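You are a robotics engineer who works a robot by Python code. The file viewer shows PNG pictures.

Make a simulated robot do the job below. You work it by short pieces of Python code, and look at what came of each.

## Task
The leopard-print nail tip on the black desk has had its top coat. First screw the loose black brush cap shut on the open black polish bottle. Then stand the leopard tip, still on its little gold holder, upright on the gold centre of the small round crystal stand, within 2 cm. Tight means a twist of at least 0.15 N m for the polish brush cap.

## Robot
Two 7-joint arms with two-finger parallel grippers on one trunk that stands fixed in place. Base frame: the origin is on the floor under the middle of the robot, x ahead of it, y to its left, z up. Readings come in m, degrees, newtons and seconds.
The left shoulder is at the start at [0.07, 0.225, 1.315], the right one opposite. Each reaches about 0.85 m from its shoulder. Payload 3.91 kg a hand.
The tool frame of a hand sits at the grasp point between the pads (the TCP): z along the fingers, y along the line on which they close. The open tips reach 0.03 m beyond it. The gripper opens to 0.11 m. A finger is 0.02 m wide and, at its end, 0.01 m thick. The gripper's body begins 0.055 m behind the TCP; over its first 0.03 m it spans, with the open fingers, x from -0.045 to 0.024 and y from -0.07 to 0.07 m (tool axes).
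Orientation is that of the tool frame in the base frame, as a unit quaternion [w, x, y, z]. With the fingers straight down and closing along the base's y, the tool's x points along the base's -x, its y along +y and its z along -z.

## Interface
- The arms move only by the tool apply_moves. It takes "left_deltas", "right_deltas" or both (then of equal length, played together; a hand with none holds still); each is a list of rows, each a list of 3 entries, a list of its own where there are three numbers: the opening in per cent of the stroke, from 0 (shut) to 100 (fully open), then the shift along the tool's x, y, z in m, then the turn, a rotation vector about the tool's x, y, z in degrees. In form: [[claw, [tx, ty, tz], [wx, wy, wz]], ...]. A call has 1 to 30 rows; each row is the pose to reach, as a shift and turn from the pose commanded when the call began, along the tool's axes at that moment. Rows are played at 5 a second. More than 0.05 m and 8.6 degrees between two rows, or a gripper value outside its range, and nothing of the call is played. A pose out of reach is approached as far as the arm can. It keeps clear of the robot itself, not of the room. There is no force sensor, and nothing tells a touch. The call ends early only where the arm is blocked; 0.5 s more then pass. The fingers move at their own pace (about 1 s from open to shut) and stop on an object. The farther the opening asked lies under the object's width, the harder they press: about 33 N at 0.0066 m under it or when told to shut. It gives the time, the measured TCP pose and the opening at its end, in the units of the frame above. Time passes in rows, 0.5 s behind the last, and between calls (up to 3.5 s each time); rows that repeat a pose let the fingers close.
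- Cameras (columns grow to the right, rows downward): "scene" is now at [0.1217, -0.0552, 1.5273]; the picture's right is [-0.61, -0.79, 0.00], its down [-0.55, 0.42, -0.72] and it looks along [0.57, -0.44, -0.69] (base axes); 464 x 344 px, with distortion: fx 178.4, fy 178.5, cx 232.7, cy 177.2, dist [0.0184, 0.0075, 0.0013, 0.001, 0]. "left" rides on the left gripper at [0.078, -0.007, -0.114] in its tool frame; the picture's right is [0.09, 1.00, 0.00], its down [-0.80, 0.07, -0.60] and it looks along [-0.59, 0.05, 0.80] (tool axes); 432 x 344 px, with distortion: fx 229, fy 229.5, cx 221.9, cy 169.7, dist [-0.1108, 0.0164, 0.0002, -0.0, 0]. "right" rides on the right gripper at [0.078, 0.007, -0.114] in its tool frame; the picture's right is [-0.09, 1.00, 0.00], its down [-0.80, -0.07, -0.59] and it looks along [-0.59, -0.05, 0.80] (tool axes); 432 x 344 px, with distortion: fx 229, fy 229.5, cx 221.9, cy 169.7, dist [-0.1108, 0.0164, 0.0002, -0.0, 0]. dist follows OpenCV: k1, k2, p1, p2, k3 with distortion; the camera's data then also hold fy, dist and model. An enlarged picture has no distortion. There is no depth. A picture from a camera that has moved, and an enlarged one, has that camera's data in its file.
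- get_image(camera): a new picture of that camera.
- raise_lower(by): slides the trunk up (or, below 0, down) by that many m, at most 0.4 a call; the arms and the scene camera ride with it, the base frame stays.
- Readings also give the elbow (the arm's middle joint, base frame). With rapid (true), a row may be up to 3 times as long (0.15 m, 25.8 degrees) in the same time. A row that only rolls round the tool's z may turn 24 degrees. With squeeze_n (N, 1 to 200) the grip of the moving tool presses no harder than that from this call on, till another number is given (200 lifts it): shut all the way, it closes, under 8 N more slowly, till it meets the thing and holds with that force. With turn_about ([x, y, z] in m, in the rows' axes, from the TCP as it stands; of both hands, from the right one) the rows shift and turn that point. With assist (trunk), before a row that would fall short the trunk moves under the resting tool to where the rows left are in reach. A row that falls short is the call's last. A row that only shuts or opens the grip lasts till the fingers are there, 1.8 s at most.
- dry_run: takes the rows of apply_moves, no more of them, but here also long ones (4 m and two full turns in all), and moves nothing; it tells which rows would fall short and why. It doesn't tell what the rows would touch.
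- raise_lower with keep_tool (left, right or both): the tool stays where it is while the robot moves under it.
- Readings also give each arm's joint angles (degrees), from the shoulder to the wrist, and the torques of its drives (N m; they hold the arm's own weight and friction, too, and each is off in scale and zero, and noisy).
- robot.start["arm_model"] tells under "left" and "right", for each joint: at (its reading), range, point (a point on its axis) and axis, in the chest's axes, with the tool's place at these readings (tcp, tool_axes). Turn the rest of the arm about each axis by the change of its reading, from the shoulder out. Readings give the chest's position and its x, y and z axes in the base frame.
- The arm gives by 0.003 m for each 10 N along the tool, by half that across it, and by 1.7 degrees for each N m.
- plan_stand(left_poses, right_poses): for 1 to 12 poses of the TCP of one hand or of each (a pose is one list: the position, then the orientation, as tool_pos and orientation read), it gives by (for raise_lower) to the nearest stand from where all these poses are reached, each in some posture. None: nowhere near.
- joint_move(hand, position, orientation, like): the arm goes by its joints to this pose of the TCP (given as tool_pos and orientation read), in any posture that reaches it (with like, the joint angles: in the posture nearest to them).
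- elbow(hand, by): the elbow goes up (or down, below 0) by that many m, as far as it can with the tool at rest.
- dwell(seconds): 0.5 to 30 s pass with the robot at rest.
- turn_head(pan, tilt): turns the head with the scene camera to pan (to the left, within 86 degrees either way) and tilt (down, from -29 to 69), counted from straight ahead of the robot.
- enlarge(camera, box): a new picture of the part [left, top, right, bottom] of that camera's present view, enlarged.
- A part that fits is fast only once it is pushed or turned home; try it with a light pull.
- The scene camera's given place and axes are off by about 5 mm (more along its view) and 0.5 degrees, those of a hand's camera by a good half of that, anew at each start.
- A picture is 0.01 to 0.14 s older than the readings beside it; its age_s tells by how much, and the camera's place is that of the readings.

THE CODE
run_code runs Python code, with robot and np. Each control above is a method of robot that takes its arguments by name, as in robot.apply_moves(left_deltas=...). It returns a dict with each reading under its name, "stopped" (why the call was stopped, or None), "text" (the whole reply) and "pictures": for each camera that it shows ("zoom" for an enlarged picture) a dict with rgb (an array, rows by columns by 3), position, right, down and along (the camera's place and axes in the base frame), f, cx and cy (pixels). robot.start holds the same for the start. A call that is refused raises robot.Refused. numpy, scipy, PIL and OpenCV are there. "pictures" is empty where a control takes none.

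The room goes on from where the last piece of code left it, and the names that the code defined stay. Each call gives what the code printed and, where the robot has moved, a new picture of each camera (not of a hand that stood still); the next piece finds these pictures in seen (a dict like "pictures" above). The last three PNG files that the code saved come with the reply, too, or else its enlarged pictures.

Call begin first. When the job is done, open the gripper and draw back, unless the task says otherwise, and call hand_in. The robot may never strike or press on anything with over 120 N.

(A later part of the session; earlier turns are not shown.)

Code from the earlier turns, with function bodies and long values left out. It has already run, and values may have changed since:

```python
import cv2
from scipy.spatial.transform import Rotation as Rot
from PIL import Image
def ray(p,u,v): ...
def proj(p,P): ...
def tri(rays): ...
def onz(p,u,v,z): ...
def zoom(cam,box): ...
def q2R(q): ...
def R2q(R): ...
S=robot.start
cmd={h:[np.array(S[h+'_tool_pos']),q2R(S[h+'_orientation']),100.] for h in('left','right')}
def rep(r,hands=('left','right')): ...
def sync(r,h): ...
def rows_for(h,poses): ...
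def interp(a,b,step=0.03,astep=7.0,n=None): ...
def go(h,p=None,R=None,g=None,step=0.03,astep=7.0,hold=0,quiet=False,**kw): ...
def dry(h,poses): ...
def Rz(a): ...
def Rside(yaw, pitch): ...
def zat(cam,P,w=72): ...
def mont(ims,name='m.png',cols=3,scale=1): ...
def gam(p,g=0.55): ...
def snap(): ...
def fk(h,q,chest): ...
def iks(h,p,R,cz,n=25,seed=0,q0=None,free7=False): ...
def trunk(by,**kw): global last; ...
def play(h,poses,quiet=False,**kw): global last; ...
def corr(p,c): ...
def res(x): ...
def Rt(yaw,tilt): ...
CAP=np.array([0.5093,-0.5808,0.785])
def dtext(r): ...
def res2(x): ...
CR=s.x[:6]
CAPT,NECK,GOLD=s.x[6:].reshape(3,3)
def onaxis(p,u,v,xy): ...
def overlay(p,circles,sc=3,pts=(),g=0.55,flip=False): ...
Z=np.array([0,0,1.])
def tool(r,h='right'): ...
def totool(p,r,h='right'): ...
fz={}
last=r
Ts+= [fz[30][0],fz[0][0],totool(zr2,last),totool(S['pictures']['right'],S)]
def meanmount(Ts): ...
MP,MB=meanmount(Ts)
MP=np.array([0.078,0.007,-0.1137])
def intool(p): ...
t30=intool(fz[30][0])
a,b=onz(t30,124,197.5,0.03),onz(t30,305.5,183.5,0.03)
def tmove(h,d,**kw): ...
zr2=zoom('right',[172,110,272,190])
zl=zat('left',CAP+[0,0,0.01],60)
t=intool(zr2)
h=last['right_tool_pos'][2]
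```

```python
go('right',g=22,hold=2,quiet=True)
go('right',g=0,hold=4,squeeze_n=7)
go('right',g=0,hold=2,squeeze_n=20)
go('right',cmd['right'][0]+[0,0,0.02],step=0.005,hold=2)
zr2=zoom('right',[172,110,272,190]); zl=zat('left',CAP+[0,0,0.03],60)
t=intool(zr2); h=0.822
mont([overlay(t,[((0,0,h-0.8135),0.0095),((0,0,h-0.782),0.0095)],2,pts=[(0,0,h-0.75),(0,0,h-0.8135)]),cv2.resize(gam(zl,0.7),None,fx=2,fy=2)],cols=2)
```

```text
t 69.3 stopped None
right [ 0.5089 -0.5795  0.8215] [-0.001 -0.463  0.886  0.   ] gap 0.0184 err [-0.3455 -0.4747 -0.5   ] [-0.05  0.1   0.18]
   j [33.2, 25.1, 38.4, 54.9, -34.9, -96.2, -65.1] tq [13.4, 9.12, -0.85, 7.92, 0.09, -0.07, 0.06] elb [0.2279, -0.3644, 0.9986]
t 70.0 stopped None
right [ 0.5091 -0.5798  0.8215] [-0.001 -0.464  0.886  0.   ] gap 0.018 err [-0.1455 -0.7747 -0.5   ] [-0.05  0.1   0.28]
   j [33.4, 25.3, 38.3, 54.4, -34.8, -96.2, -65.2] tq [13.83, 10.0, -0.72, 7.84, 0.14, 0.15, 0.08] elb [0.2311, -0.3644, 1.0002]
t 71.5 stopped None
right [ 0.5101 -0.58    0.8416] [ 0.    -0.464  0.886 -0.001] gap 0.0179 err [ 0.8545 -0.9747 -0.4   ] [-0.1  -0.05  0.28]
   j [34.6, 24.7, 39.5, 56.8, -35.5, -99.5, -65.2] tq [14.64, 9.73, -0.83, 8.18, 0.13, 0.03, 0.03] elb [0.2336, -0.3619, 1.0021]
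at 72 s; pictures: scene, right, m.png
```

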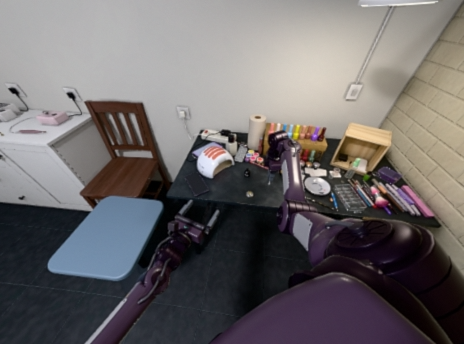

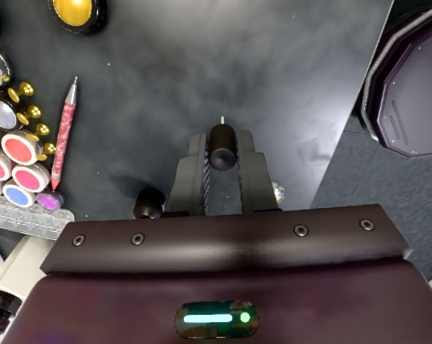

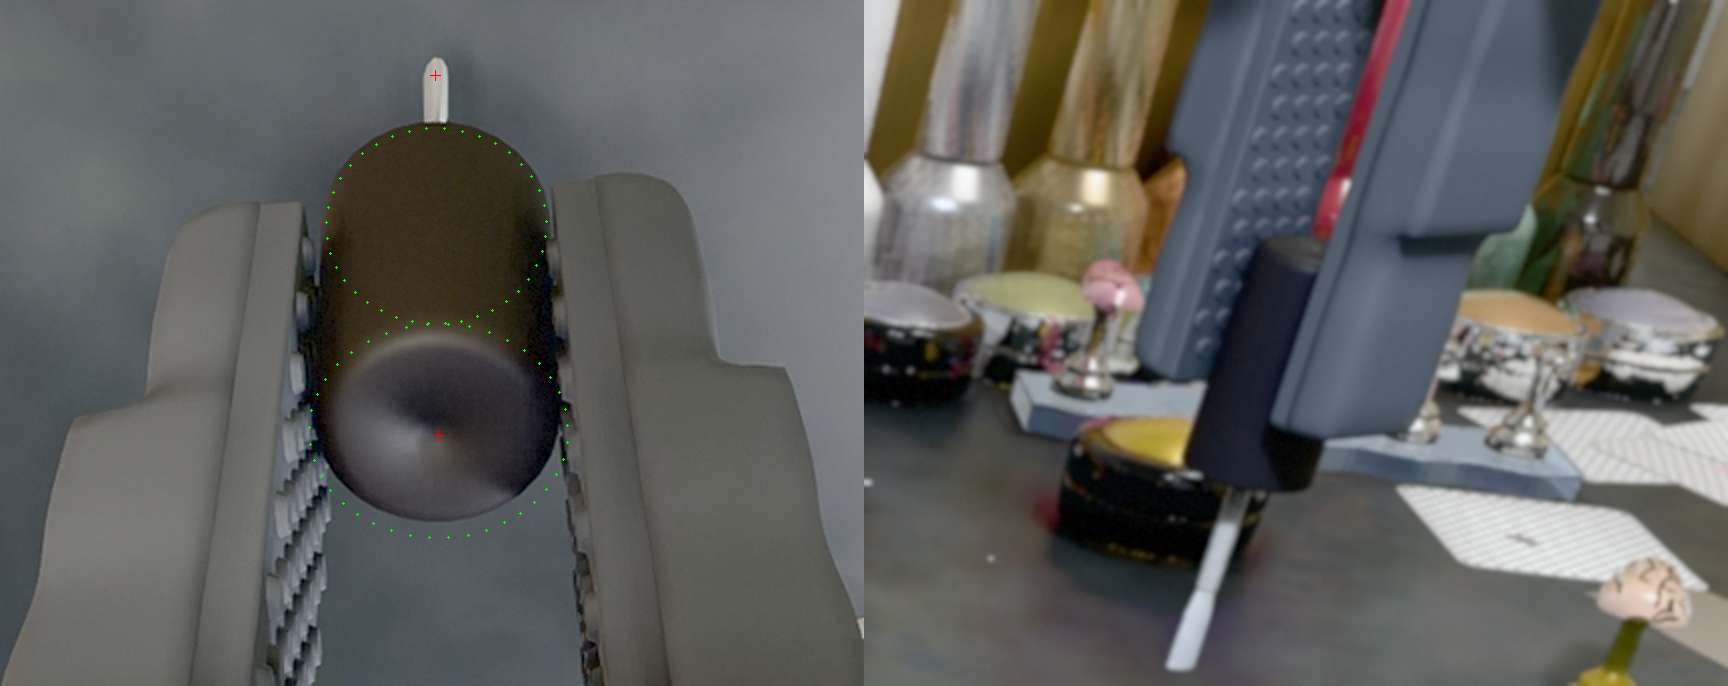

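```python
go('right',[*cmd['right'][0][:2],0.89],step=0.015,quiet=True)
off=cmd['right'][1].apply([0.0004,0,0])
go('right',[NECK[0]-off[0],NECK[1]-off[1],0.89],step=0.015,quiet=True)
go('right',[*cmd['right'][0][:2],0.877],step=0.005,hold=3)
def look(dz=0.0,wl=44):
    global zr2,zl,t
    zr2=zoom('right',[186,85,258,142]); zl=zat('left',NECK+[0,0,dz],wl)
    t=intool(zr2); h=last['right_tool_pos'][2]
    mont([overlay(t,[((0,0,h-NECK[2]),0.004),((0,0,h-NECK[2]),0.0065)],2,pts=[(0,0,0.072)],g=0.45),cv2.resize(gam(zl,0.5),None,fx=2,fy=2,interpolation=cv2.INTER_CUBIC)],cols=2)
look(0.005)
```

```text
t 76.2 stopped None
right [ 0.5879 -0.5677  0.8765] [-0.001 -0.463  0.886 -0.002] gap 0.0179 err [-0.2435 -1.6593 -0.5   ] [-0.26 -0.    0.18]
   j [51.0, 29.5, 23.8, 37.0, -28.1, -93.9, -64.3] tq [17.19, 6.85, -0.23, 8.62, 0.03, -0.04, 0.1] elb [0.281, -0.38, 1.065]
at 76 s; pictures: scene, right, m.png
```

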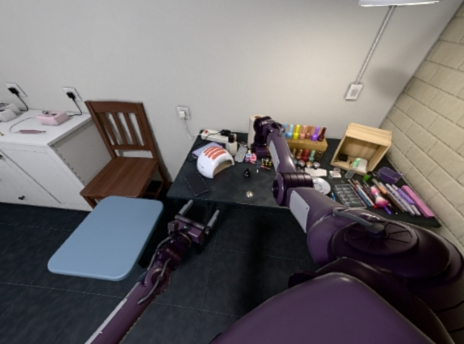

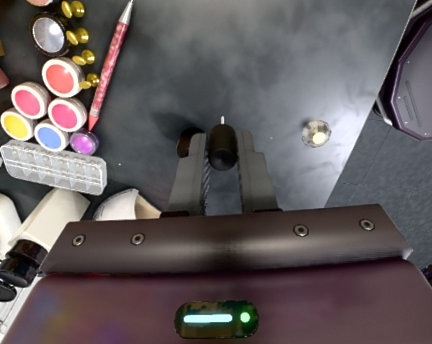

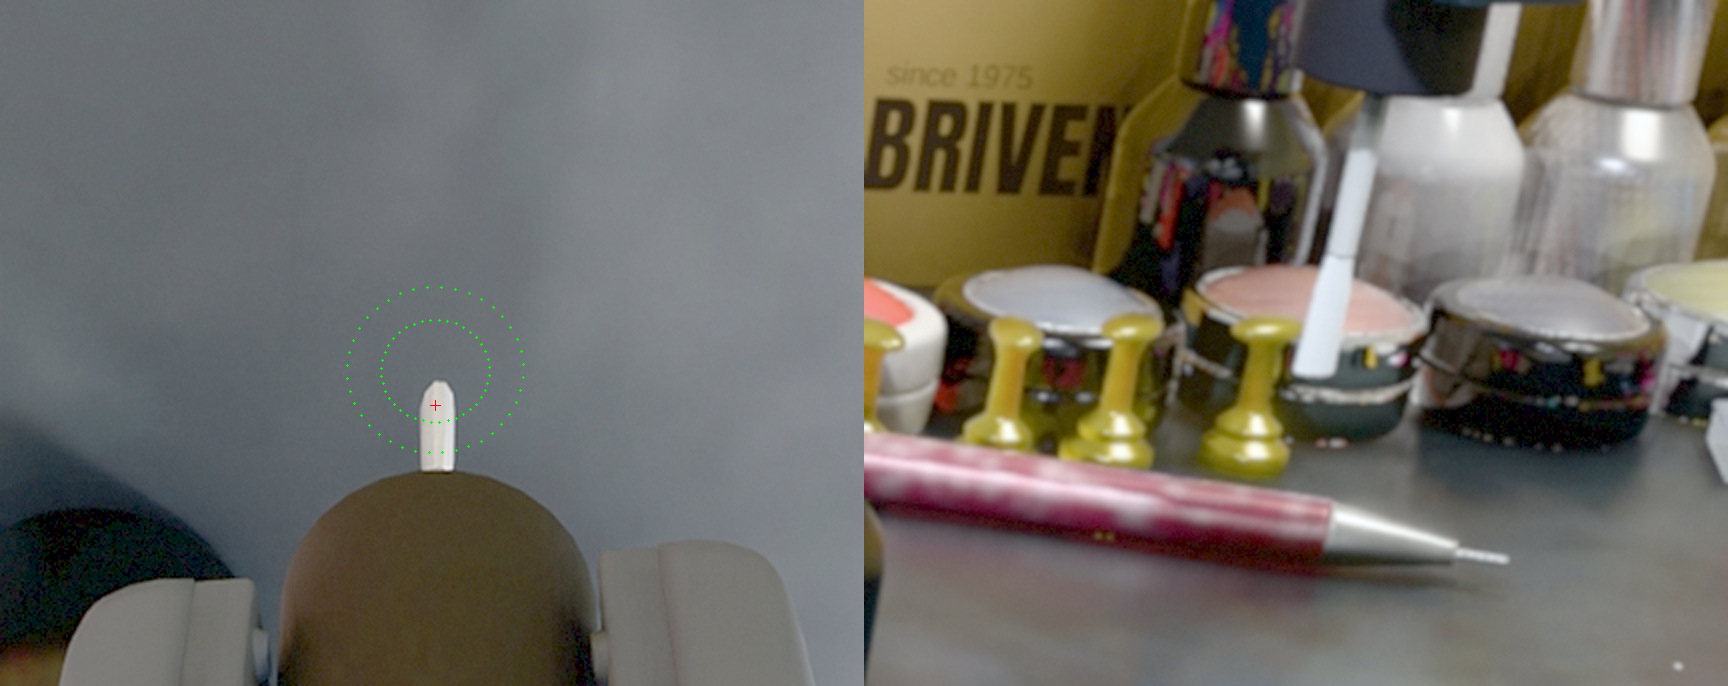

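```python
print(NECK,CAPT,GOLD)
go('right',[*cmd['right'][0][:2],0.895],step=0.01,hold=2)
a=zoom('left',[235,65,325,137]); b=zoom('scene',[220,152,290,204]); c=zoom('right',[140,70,260,165])
mont([overlay(p if p is not c else corr(p,CR),[(NECK,0.0065),(NECK-0.0485*Z,0.0165),(GOLD,0.007)],2) for p in(a,b,c)],cols=2)
```

```text
[ 0.5879 -0.5664  0.7985] [ 0.5096 -0.5803  0.8135] [ 0.5315 -0.4694  0.7657]
t 77.0 stopped None
right [ 0.5869 -0.5658  0.8951] [ 0.    -0.464  0.886  0.   ] gap 0.0179 err [-1.2435  0.2407  0.1   ] [ 0.   -0.    0.28]
   j [51.5, 29.1, 25.1, 39.4, -29.1, -97.0, -63.8] tq [17.67, 7.57, -0.64, 8.52, 0.14, 0.11, 0.06] elb [0.2826, -0.3788, 1.0662]
at 77 s; pictures: scene, right, left, m.png
```

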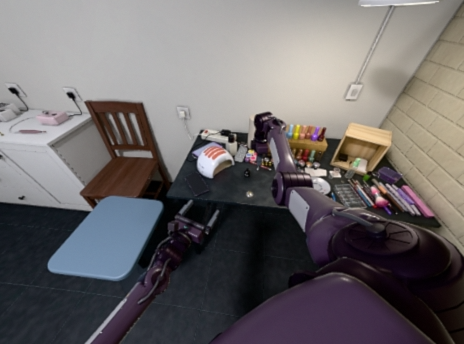

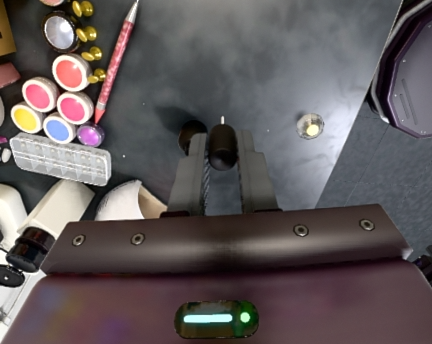

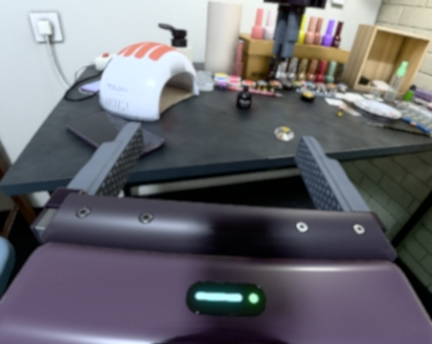

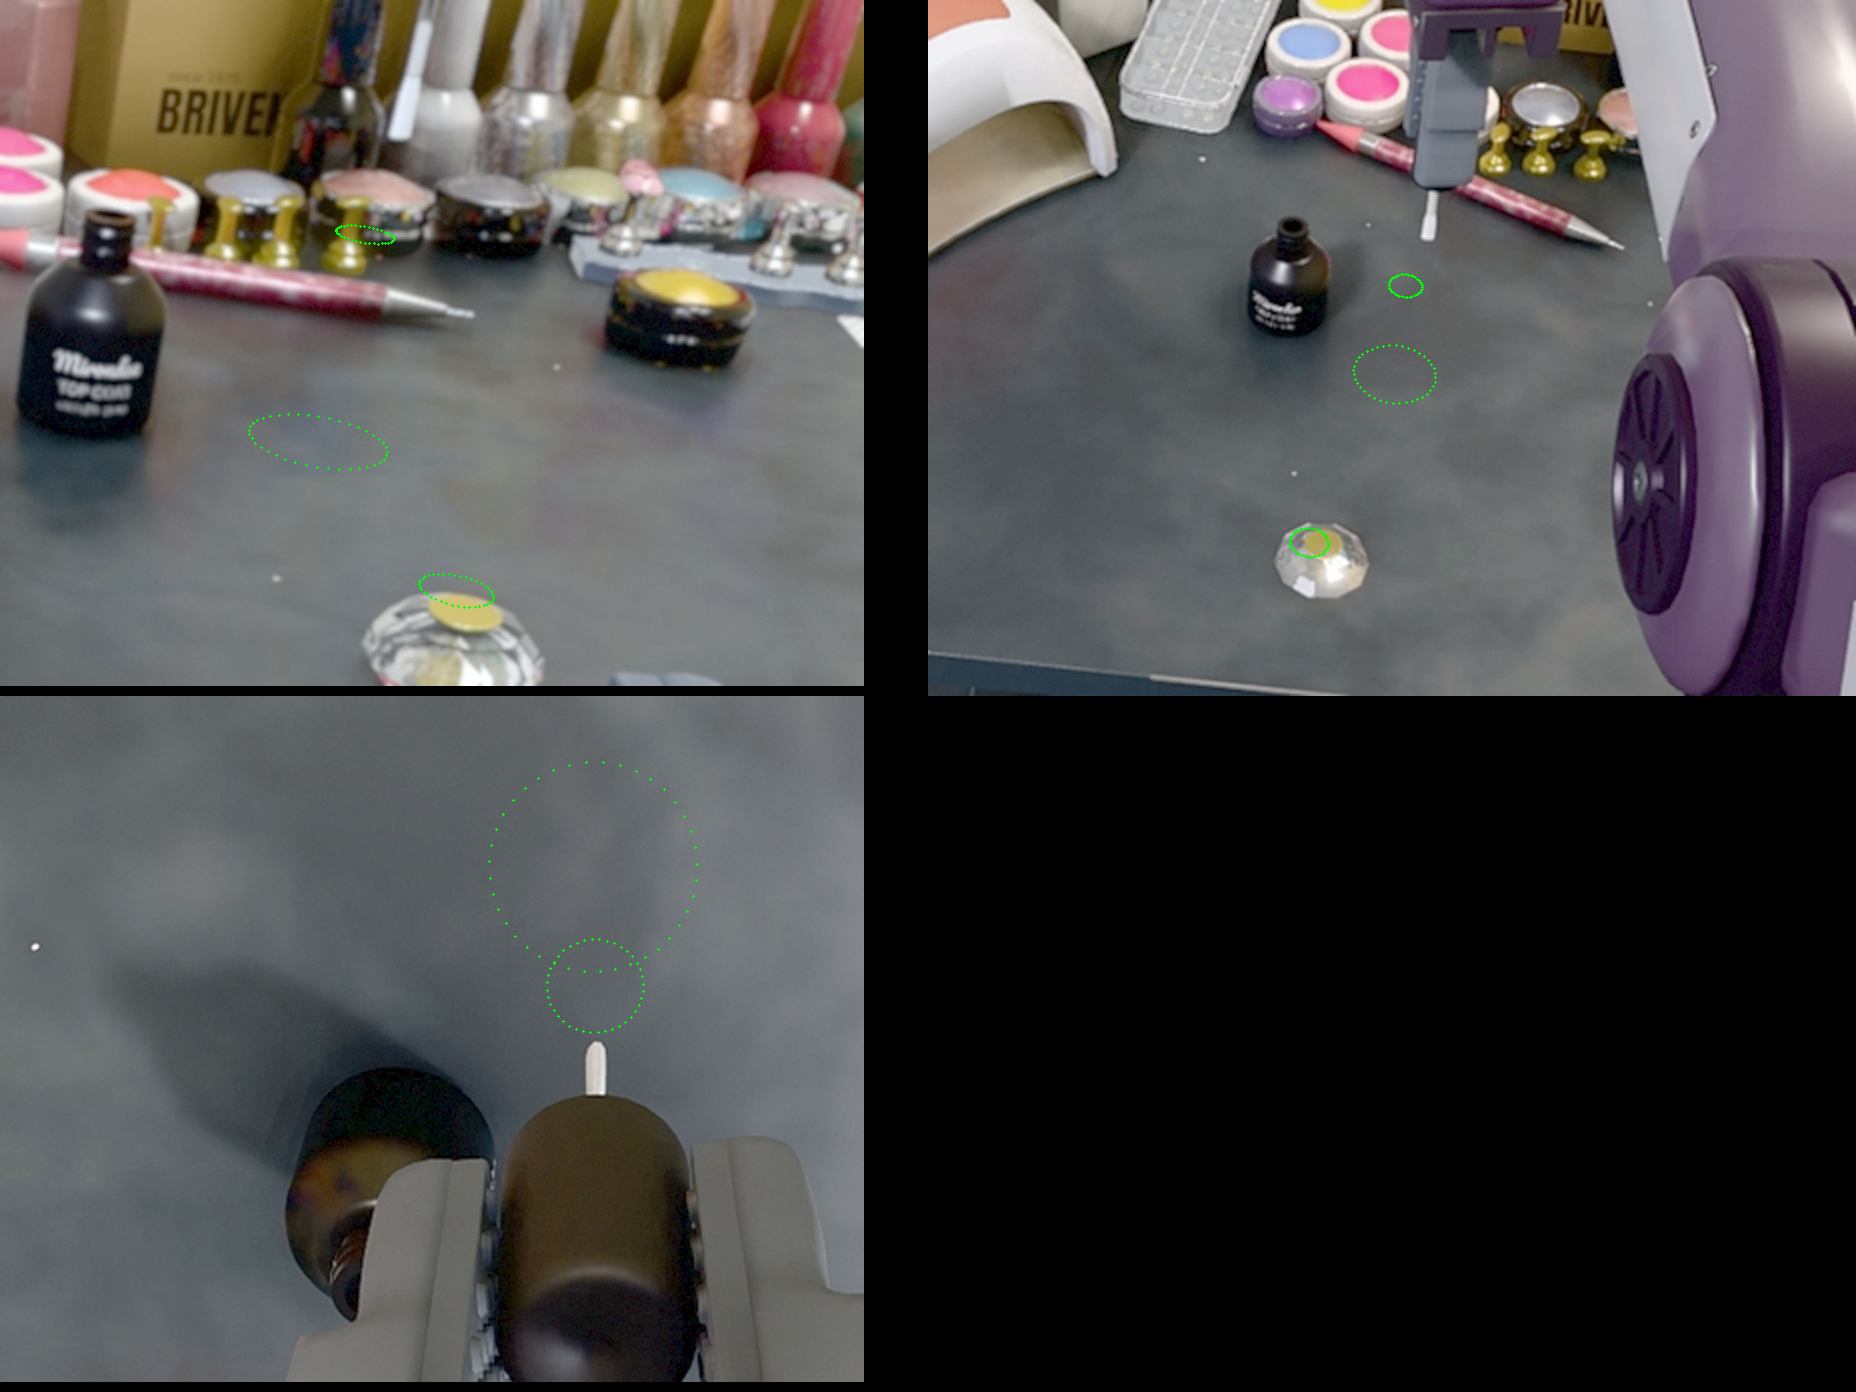

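```python
NECK0=NECK.copy()
print(tri([ray(a,54,108.5),ray(b,182.5,112)]))
P=onz(corr(c,CR),181,(1285-696)/2,0.7985); print(P)
NECK=P.copy()
off=cmd['right'][1].apply([0.0004,0,0])
go('right',[NECK[0]-off[0],NECK[1]-off[1],0.892],step=0.012,hold=3)
look(0.005)
```

```text
(array([ 0.6479, -0.5619,  0.7903]), [0.00045120729143850144, 0.0004512072914387257])
[ 0.6451 -0.5528  0.7985]
NOTE None ['right hand out of reach, approached as far as the arm can: row 4 (row 4: the arm is stretched; short by 0.003 m and 0.0 degrees)']
t 78.4 stopped None
right [ 0.6338 -0.5572  0.8937] [ 0.    -0.462  0.887 -0.001] gap 0.0179 err [-11.4877  -4.7766   1.7   ] [-0.1  -0.05  0.03]
   j [72.0, 30.2, 8.1, 8.1, -7.8, -82.2, -78.5] tq [19.53, 2.88, -0.22, 8.72, 0.02, -0.07, 0.11] elb [0.3199, -0.3795, 1.1548]
Traceback (most recent call last):
  File "code28", line 6, in <module>
    go('right',[NECK[0]-off[0],NECK[1]-off[1],0.892],step=0.012,hold=3)
    ~~^^^^^^^^^^^^^^^^^^^^^^^^^^^^^^^^^^^^^^^^^^^^^^^^^^^^^^^^^^^^^^^^^
  File "code4", line 39, in go
    return play(h,ps,quiet,**kw)
  File "code15", line 14, in play
    sync(r,h); raise RuntimeError('move fell short')
               ^^^^^^^^^^^^^^^^^^^^^^^^^^^^^^^^^^^^^
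RuntimeError: move fell short
at 78 s; pictures: scene, right
```

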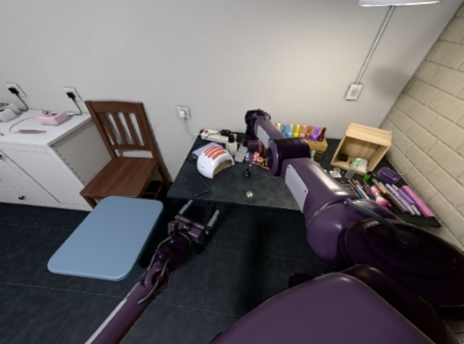

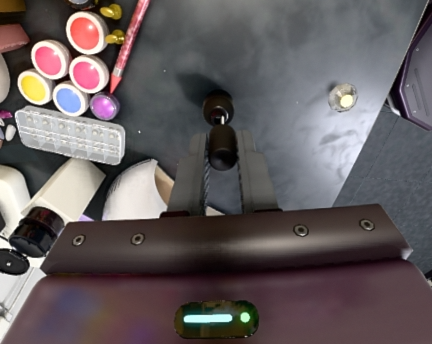

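```python
go('right',[0.615,-0.55,0.90],Rt(55,0),step=0.01)
r=trunk(-0.16,keep_tool='both'); print(dtext(r))
p,R,g=cmd['right']
for tl in(0,1.5):
  RR=Rz(-30)*Rot.from_euler('y',-tl,degrees=True)*Rz(30)*Rt(55,0)
  r=robot.dry_run(right_deltas=rows_for('right',[(np.array([0.645,-0.553,0.89]),RR,g),(np.array([0.645,-0.553,0.825]),RR,g),(np.array([0.645,-0.553,0.825]),RR*Rz(-70),g)])); print(tl,dtext(r))
```

```text
t 79.3 stopped None
right [ 0.6125 -0.5482  0.899 ] [ 0.001 -0.462  0.887  0.001] gap 0.0179 err [-2.5  1.8 -1. ] [ 0.15 -0.05  0.03]
   j [58.1, 29.9, 19.3, 30.1, -32.7, -93.0, -57.5] tq [19.11, 6.26, -0.38, 8.2, 0.21, -0.03, 0.03] elb [0.298, -0.3794, 1.0958]
t 82.3 stopped None
left [ 0.5197 -0.2014  0.8514] [ 0.364  0.607 -0.363  0.605] gap 0.1099 err [-0.3 -1.4  1.4] [0.01 0.18 0.09]
   j [40.9, 16.4, -69.2, 93.3, 0.1, -5.8, -136.6] tq [11.51, -1.65, 8.16, 8.35, 1.39, 0.74, 0.0] elb [0.2653, 0.2926, 0.8412]
right [ 0.6106 -0.5497  0.9002] [ 0.    -0.462  0.887  0.001] gap 0.0179 err [-4.4  0.3  0.2] [0.1  0.05 0.03]
   j [70.5, 28.6, 23.8, 37.3, -35.2, -113.6, -56.6] tq [18.87, 3.44, -1.39, 7.66, 0.07, 0.09, 0.06] elb [0.3221, -0.3749, 0.9876]
chest [0.0049, -0.0027, 1.0569]
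[]
0 ['every row is in reach']
1.5 ['every row is in reach']
at 82 s; pictures: scene, right
```

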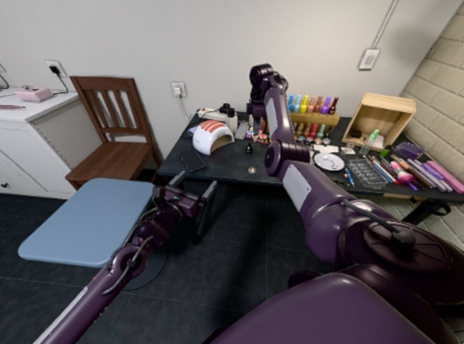

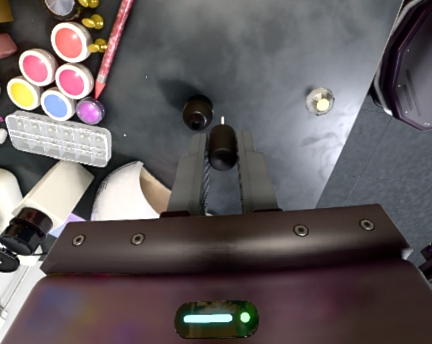

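```python
cmd['right'][0]=cmd['right'][0]+np.array([-0.0035,0.001,0])
z=zoom('right',[162,85,234,142])
Image.fromarray(cv2.resize(gam(z,0.45),None,fx=2,fy=2,interpolation=cv2.INTER_CUBIC)).save('a.png')
zb=z
go('right',[0.6445,-0.553,0.885],step=0.008,hold=3)
look(0.005)
```

```text
t 84.2 stopped None
right [ 0.6473 -0.5545  0.8857] [ 0.    -0.464  0.886  0.001] gap 0.0179 err [ 2.8 -1.5  0.7] [0.1  0.05 0.28]
   j [86.0, 31.2, 3.9, 9.8, -14.8, -96.4, -71.8] tq [19.81, 0.33, -0.21, 8.82, 0.04, -0.06, 0.11] elb [0.3264, -0.3807, 1.0604]
at 84 s; pictures: scene, right, left, a.png, m.png
```

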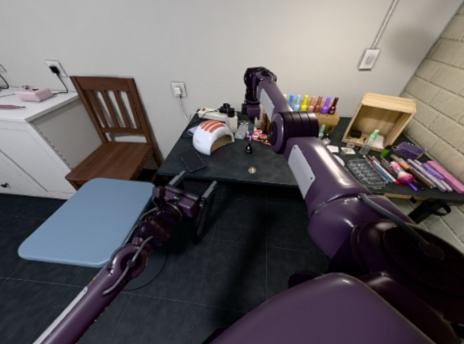

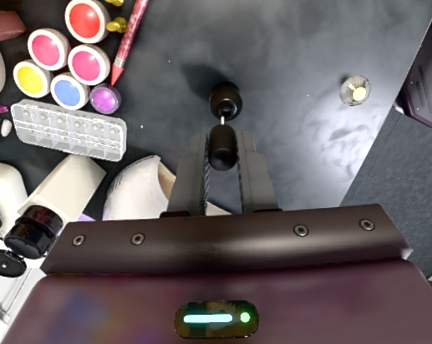

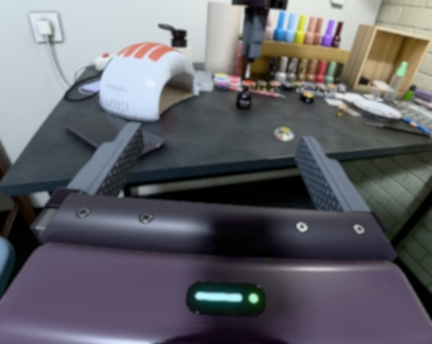

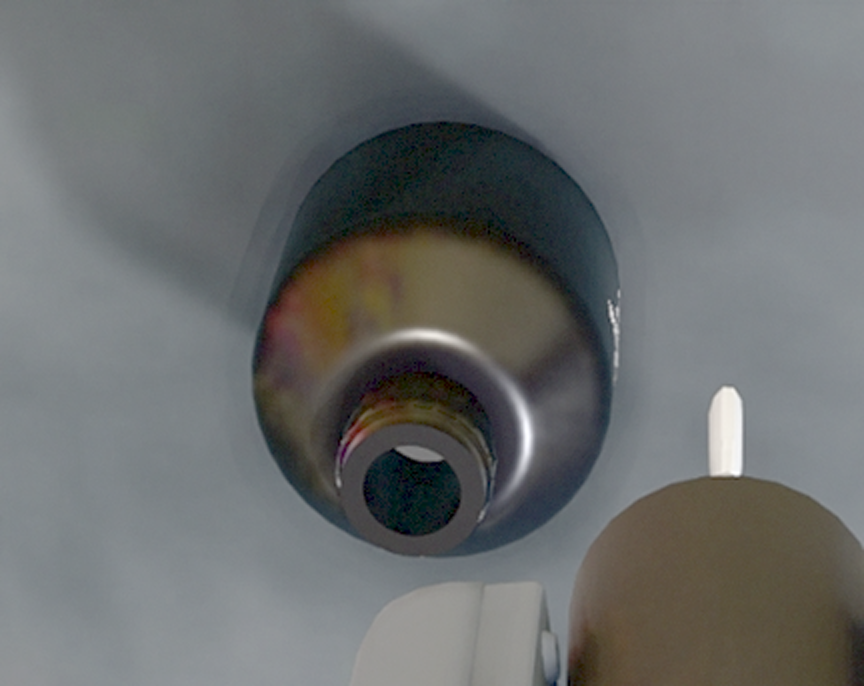

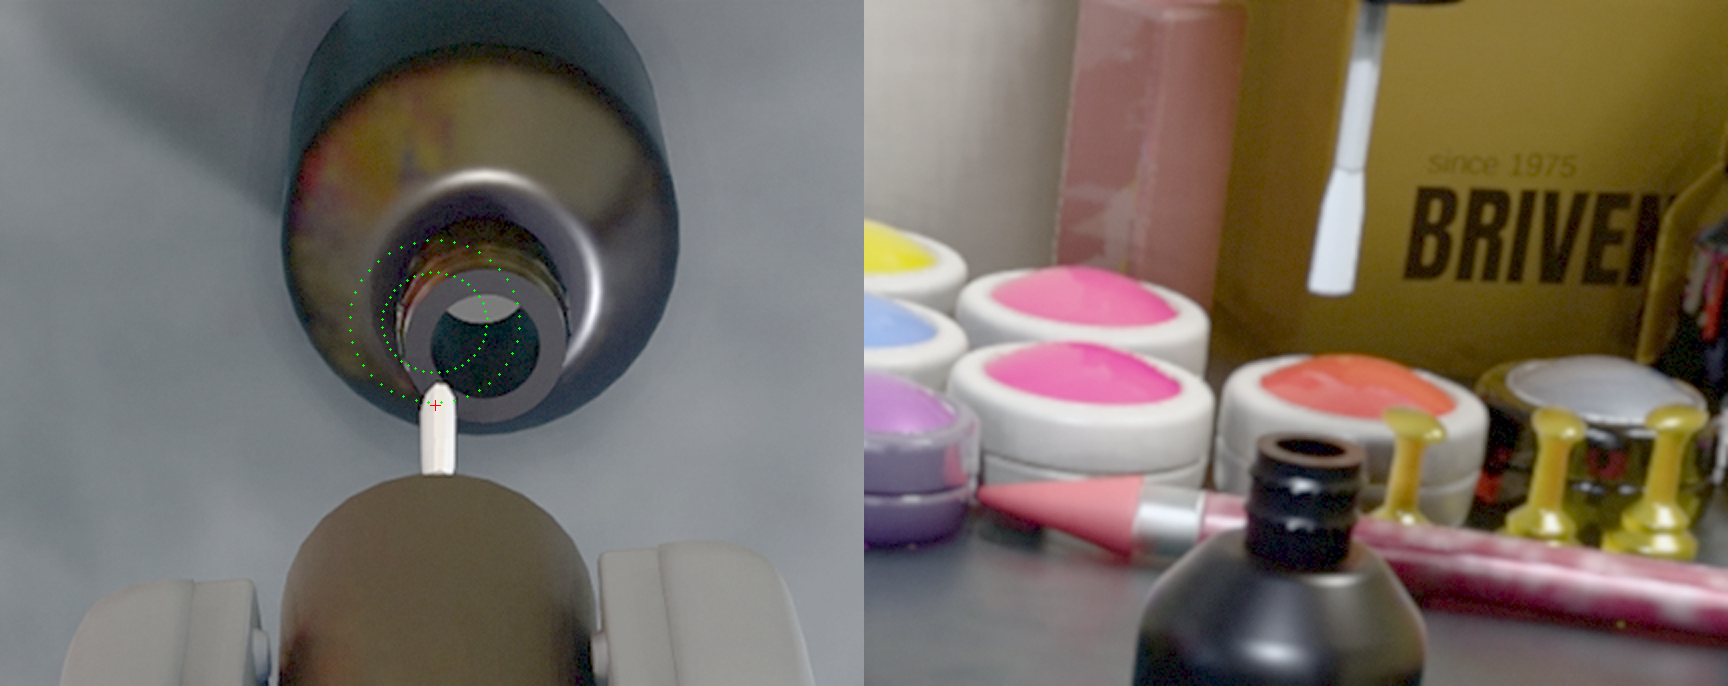

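```python
h=last['right_tool_pos'][2]
e=onz(t,242.3,172.3,h-0.7985); print(e)
tmove('right',[e[0]-0.0004,e[1]-0.0001,0.011],step=0.004,hold=3)
look(0.003)
```

```text
[-0.0021  0.0037  0.0872]
t 86.1 stopped None
right [ 0.6419 -0.5484  0.8729] [ 0.    -0.464  0.886  0.001] gap 0.0179 err [-1.08    0.4348 -1.1   ] [0.1  0.05 0.28]
   j [77.2, 30.2, 10.3, 21.9, -18.2, -101.3, -69.0] tq [20.64, 2.02, -0.85, 8.27, 0.19, 0.07, 0.05] elb [0.3253, -0.3811, 1.0191]
at 86 s; pictures: scene, right, m.png
```

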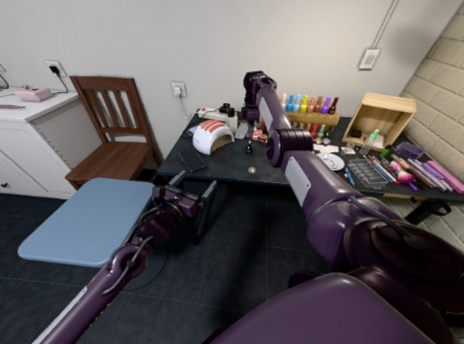

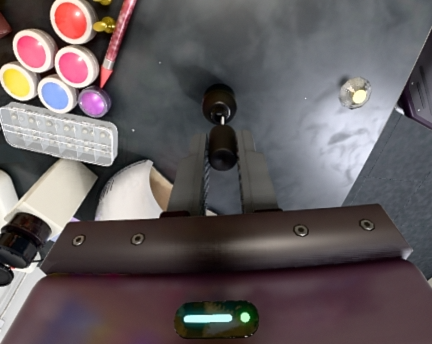

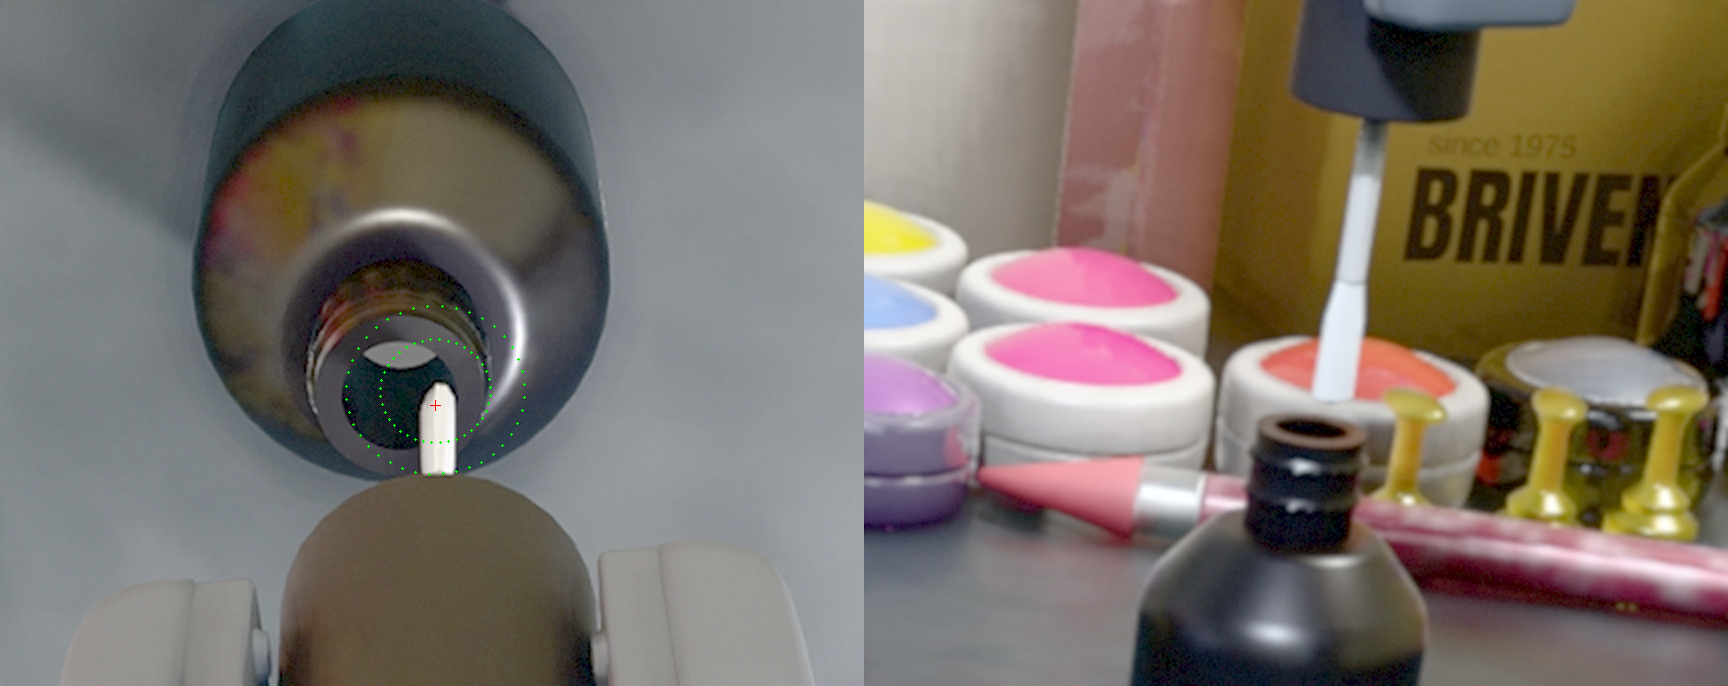

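```python
h=last['right_tool_pos'][2]
e=onz(t,200,197,h-0.7985); print(e)
tmove('right',[-0.0009,e[1]-0.0001,0.0],step=0.004,hold=4)
look(0.003)
```

```text
[-0.     -0.0025  0.0744]
t 87.1 stopped None
right [ 0.645  -0.5502  0.8737] [ 0.    -0.463  0.886  0.001] gap 0.0179 err [-0.6532 -0.5921 -0.3   ] [0.1  0.05 0.18]
   j [79.8, 30.5, 8.1, 18.0, -16.2, -99.4, -70.5] tq [19.84, 1.76, -0.57, 8.64, 0.1, 0.02, 0.08] elb [0.3263, -0.3783, 1.0301]
at 87 s; pictures: scene, right, m.png
```

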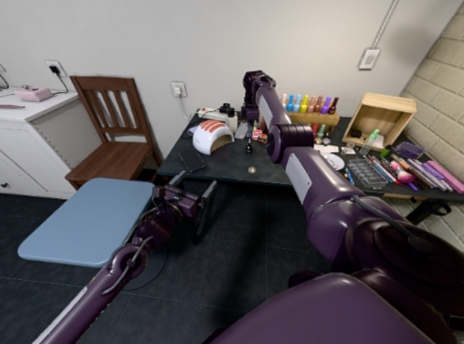

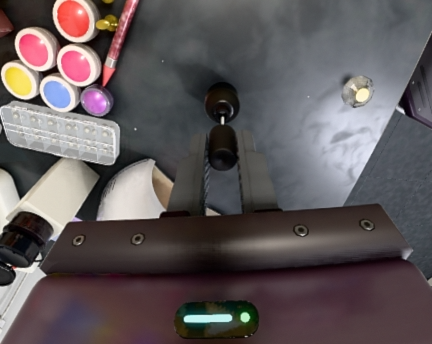

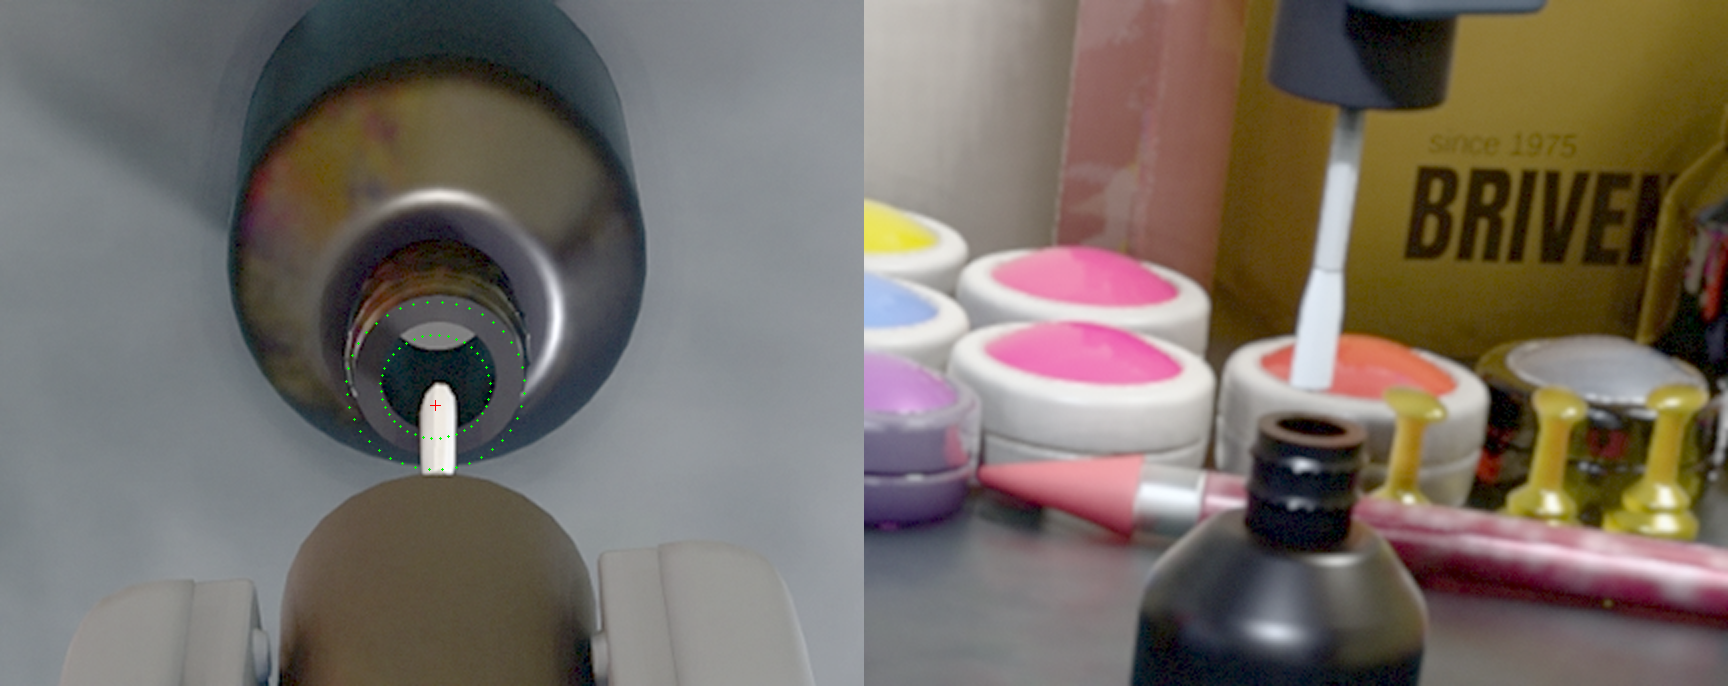

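```python
NECK=np.array([0.6448,-0.5505,0.7985])
tmove('right',[0.0003,0,0.018],step=0.003,hold=3)
look(0.003)
```

```text
t 89.3 stopped None
right [ 0.6446 -0.5502  0.8554] [ 0.    -0.463  0.886  0.002] gap 0.0179 err [-0.8811 -0.3464 -0.6   ] [0.2  0.11 0.18]
   j [78.4, 30.5, 8.1, 17.0, -16.0, -97.2, -70.7] tq [20.77, 1.77, -0.63, 8.48, 0.17, 0.09, 0.06] elb [0.3257, -0.3763, 1.0227]
at 89 s; pictures: scene, right, m.png
```

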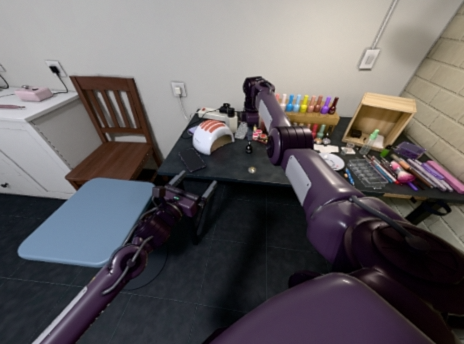

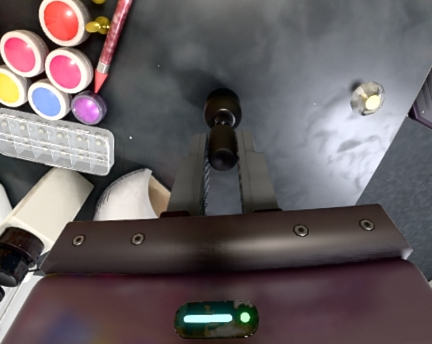

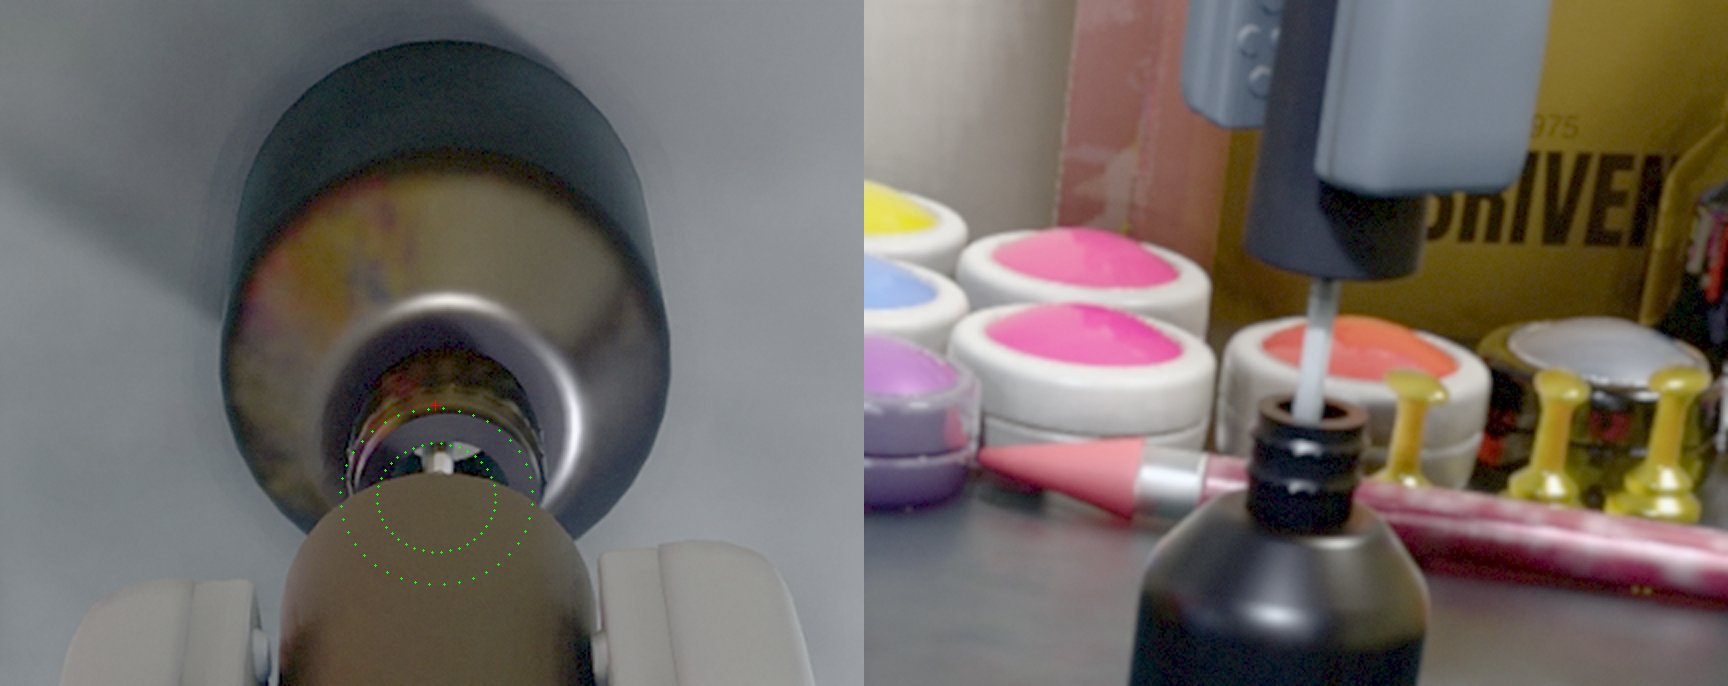

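```python
tmove('right',[0,0.0004,0.008],step=0.003,quiet=True)
CO=np.array([0.0006,0,0])
def spin(deg,dz=0.0,astep=6.0,hold=2,g=None,run=True,**kw):
    # deg>0: clockwise from above (about tool +z), about the cap axis
    p,R,g0=cmd['right']; g=g0 if g is None else g
    n=max(1,int(np.ceil(abs(deg)/astep))); c=p+R.apply(CO); ps=[]
    for i in range(1,n+1):
        Ri=R*Rz(deg*i/n); ps.append((c-Ri.apply(CO)+Ri.apply([0,0,dz*i/n]),Ri,g))
    ps+=[ps[-1]]*hold
    if not run: return dtext(robot.dry_run(right_deltas=rows_for('right',ps[:30])))
    return play('right',ps,**kw)
print(spin(-85,run=False))
spin(-85,astep=5,hold=3)
look(0.003)
print([l for l in last['text'].split('\n') if 'allow' in l])
```

```text
['every row is in reach']
t 94.5 stopped None
right [ 0.6452 -0.5487  0.8459] [ 0.002  0.94  -0.342  0.   ] gap 0.0179 err [ 0.8503  1.03   -2.1   ] [-0.22  0.08  0.01]
   j [80.3, 31.3, 6.7, 13.0, -21.4, -94.7, -150.5] tq [19.81, 1.39, -0.4, 8.83, 0.14, 0.05, 0.1] elb [0.3253, -0.3858, 1.0298]
["right joints allow a turn about the tool's z of: [360.0, -20.0]"]
at 95 s; pictures: scene, right, m.png
```

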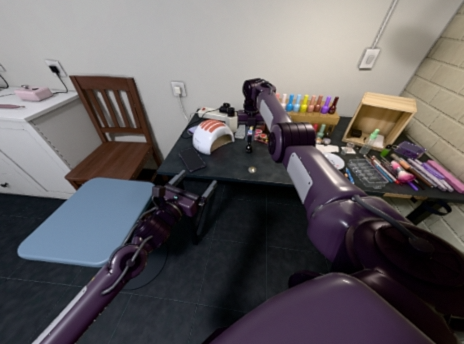

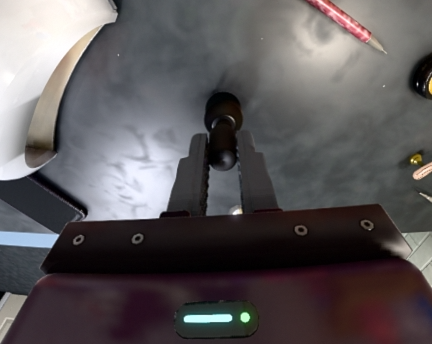

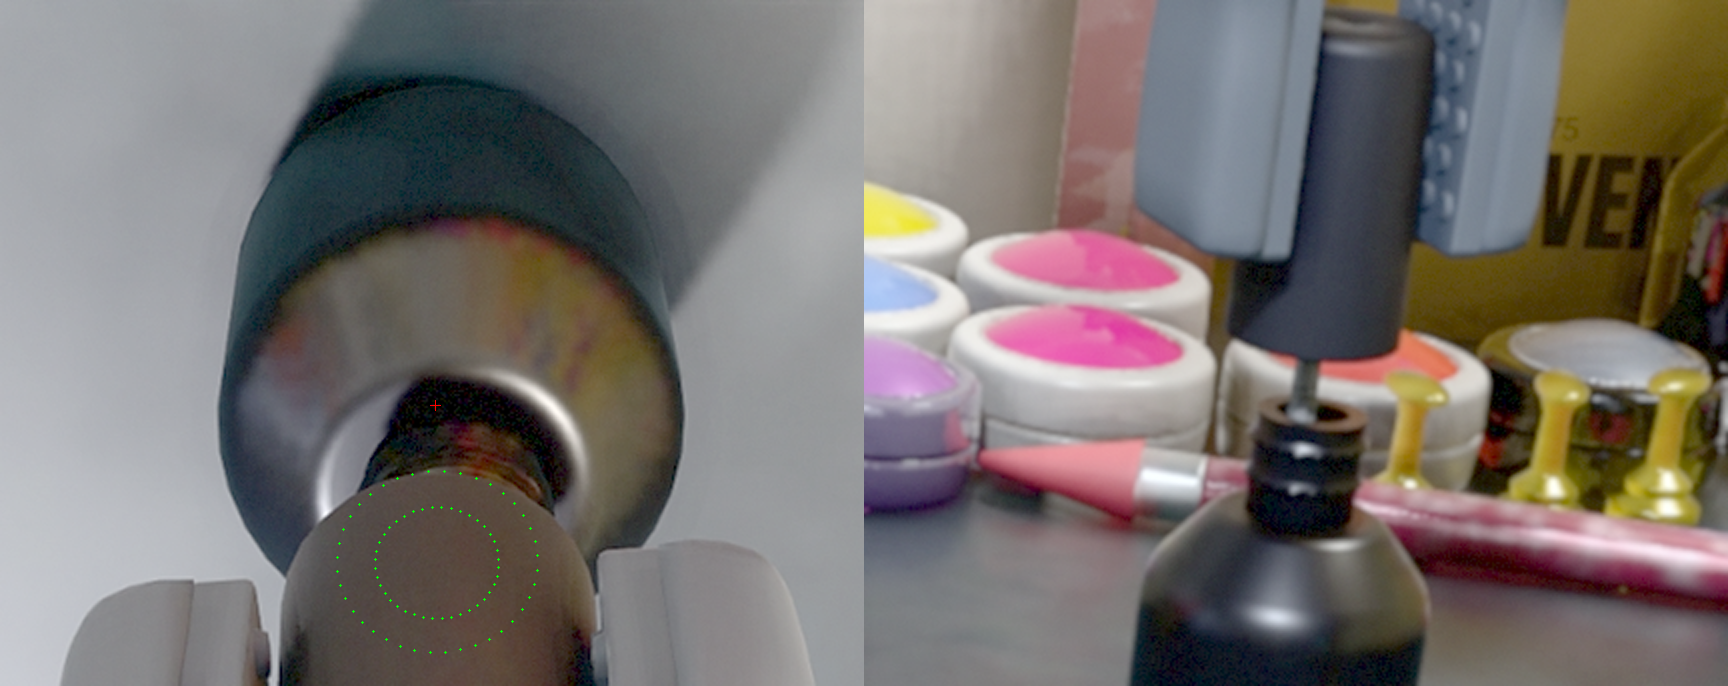

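```python
def look2(dz=-0.003,wl=50,zb=0.75):
    global zr2,zl,t
    zr2=zoom('right',[186,85,258,142+20][:3]+[142]); zl=zat('left',NECK+[0,0,dz],wl)
    t=intool(zr2); h=last['right_tool_pos'][2]
    mont([overlay(t,[((CO[0],0,h-zb-0.0275),0.0165),((CO[0],0,h-zb-0.002),0.0162),((CO[0],0,0.040),0.0095)],2,g=0.45),cv2.resize(gam(zl,0.5),None,fx=2,fy=2,interpolation=cv2.INTER_CUBIC)],cols=2)
tmove('right',[0,0.001,0.0],hold=1,quiet=True)
tmove('right',[0,0,0.010],step=0.002,hold=3)
look2()
```

```text
t 96.9 stopped None
right [ 0.6433 -0.5499  0.8402] [ 0.002  0.94  -0.342  0.001] gap 0.0179 err [-0.4069  0.5961  2.2   ] [-0.25 -0.03  0.01]
   j [79.0, 31.4, 7.4, 13.7, -23.0, -94.2, -149.2] tq [18.13, 1.89, -0.43, 7.16, 0.14, 0.08, 0.07] elb [0.3217, -0.3859, 1.0263]
at 97 s; pictures: scene, right, m.png
```

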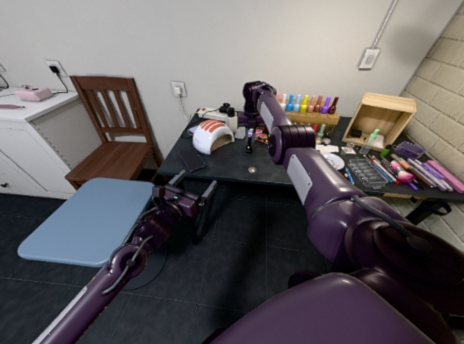

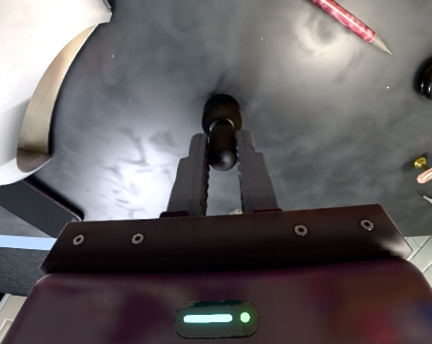

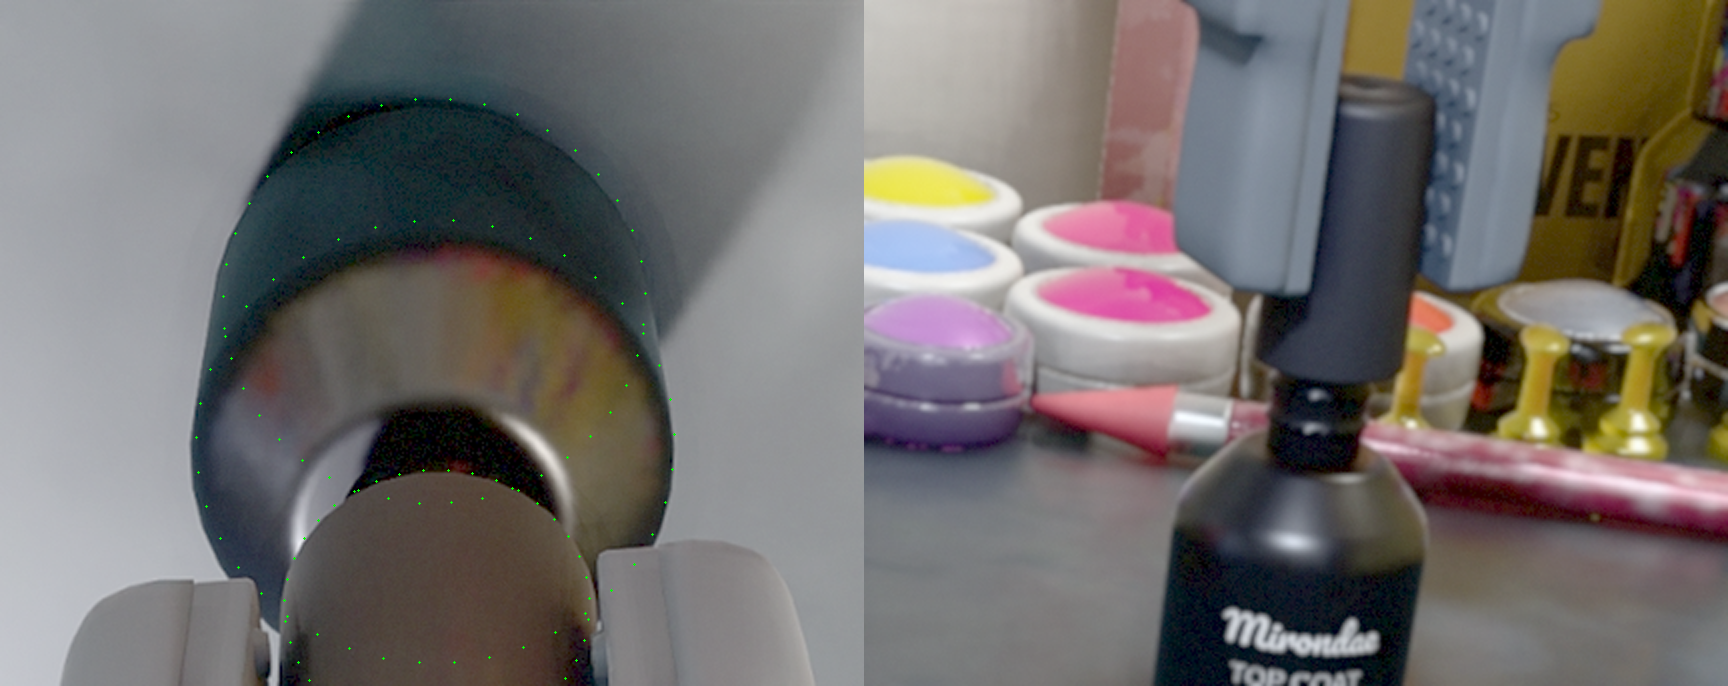

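```python
a=zat('left',NECK+[0,0,-0.003],30); b=zat('scene',NECK+[0,0,-0.008],30)
mont([cv2.resize(gam(x,0.45),None,fx=2,fy=2,interpolation=cv2.INTER_CUBIC) for x in(a,b)],cols=2)
print(a['f'],b['f'])
```

```text
2967.9 2765.2
at 97 s; pictures: m.png
```

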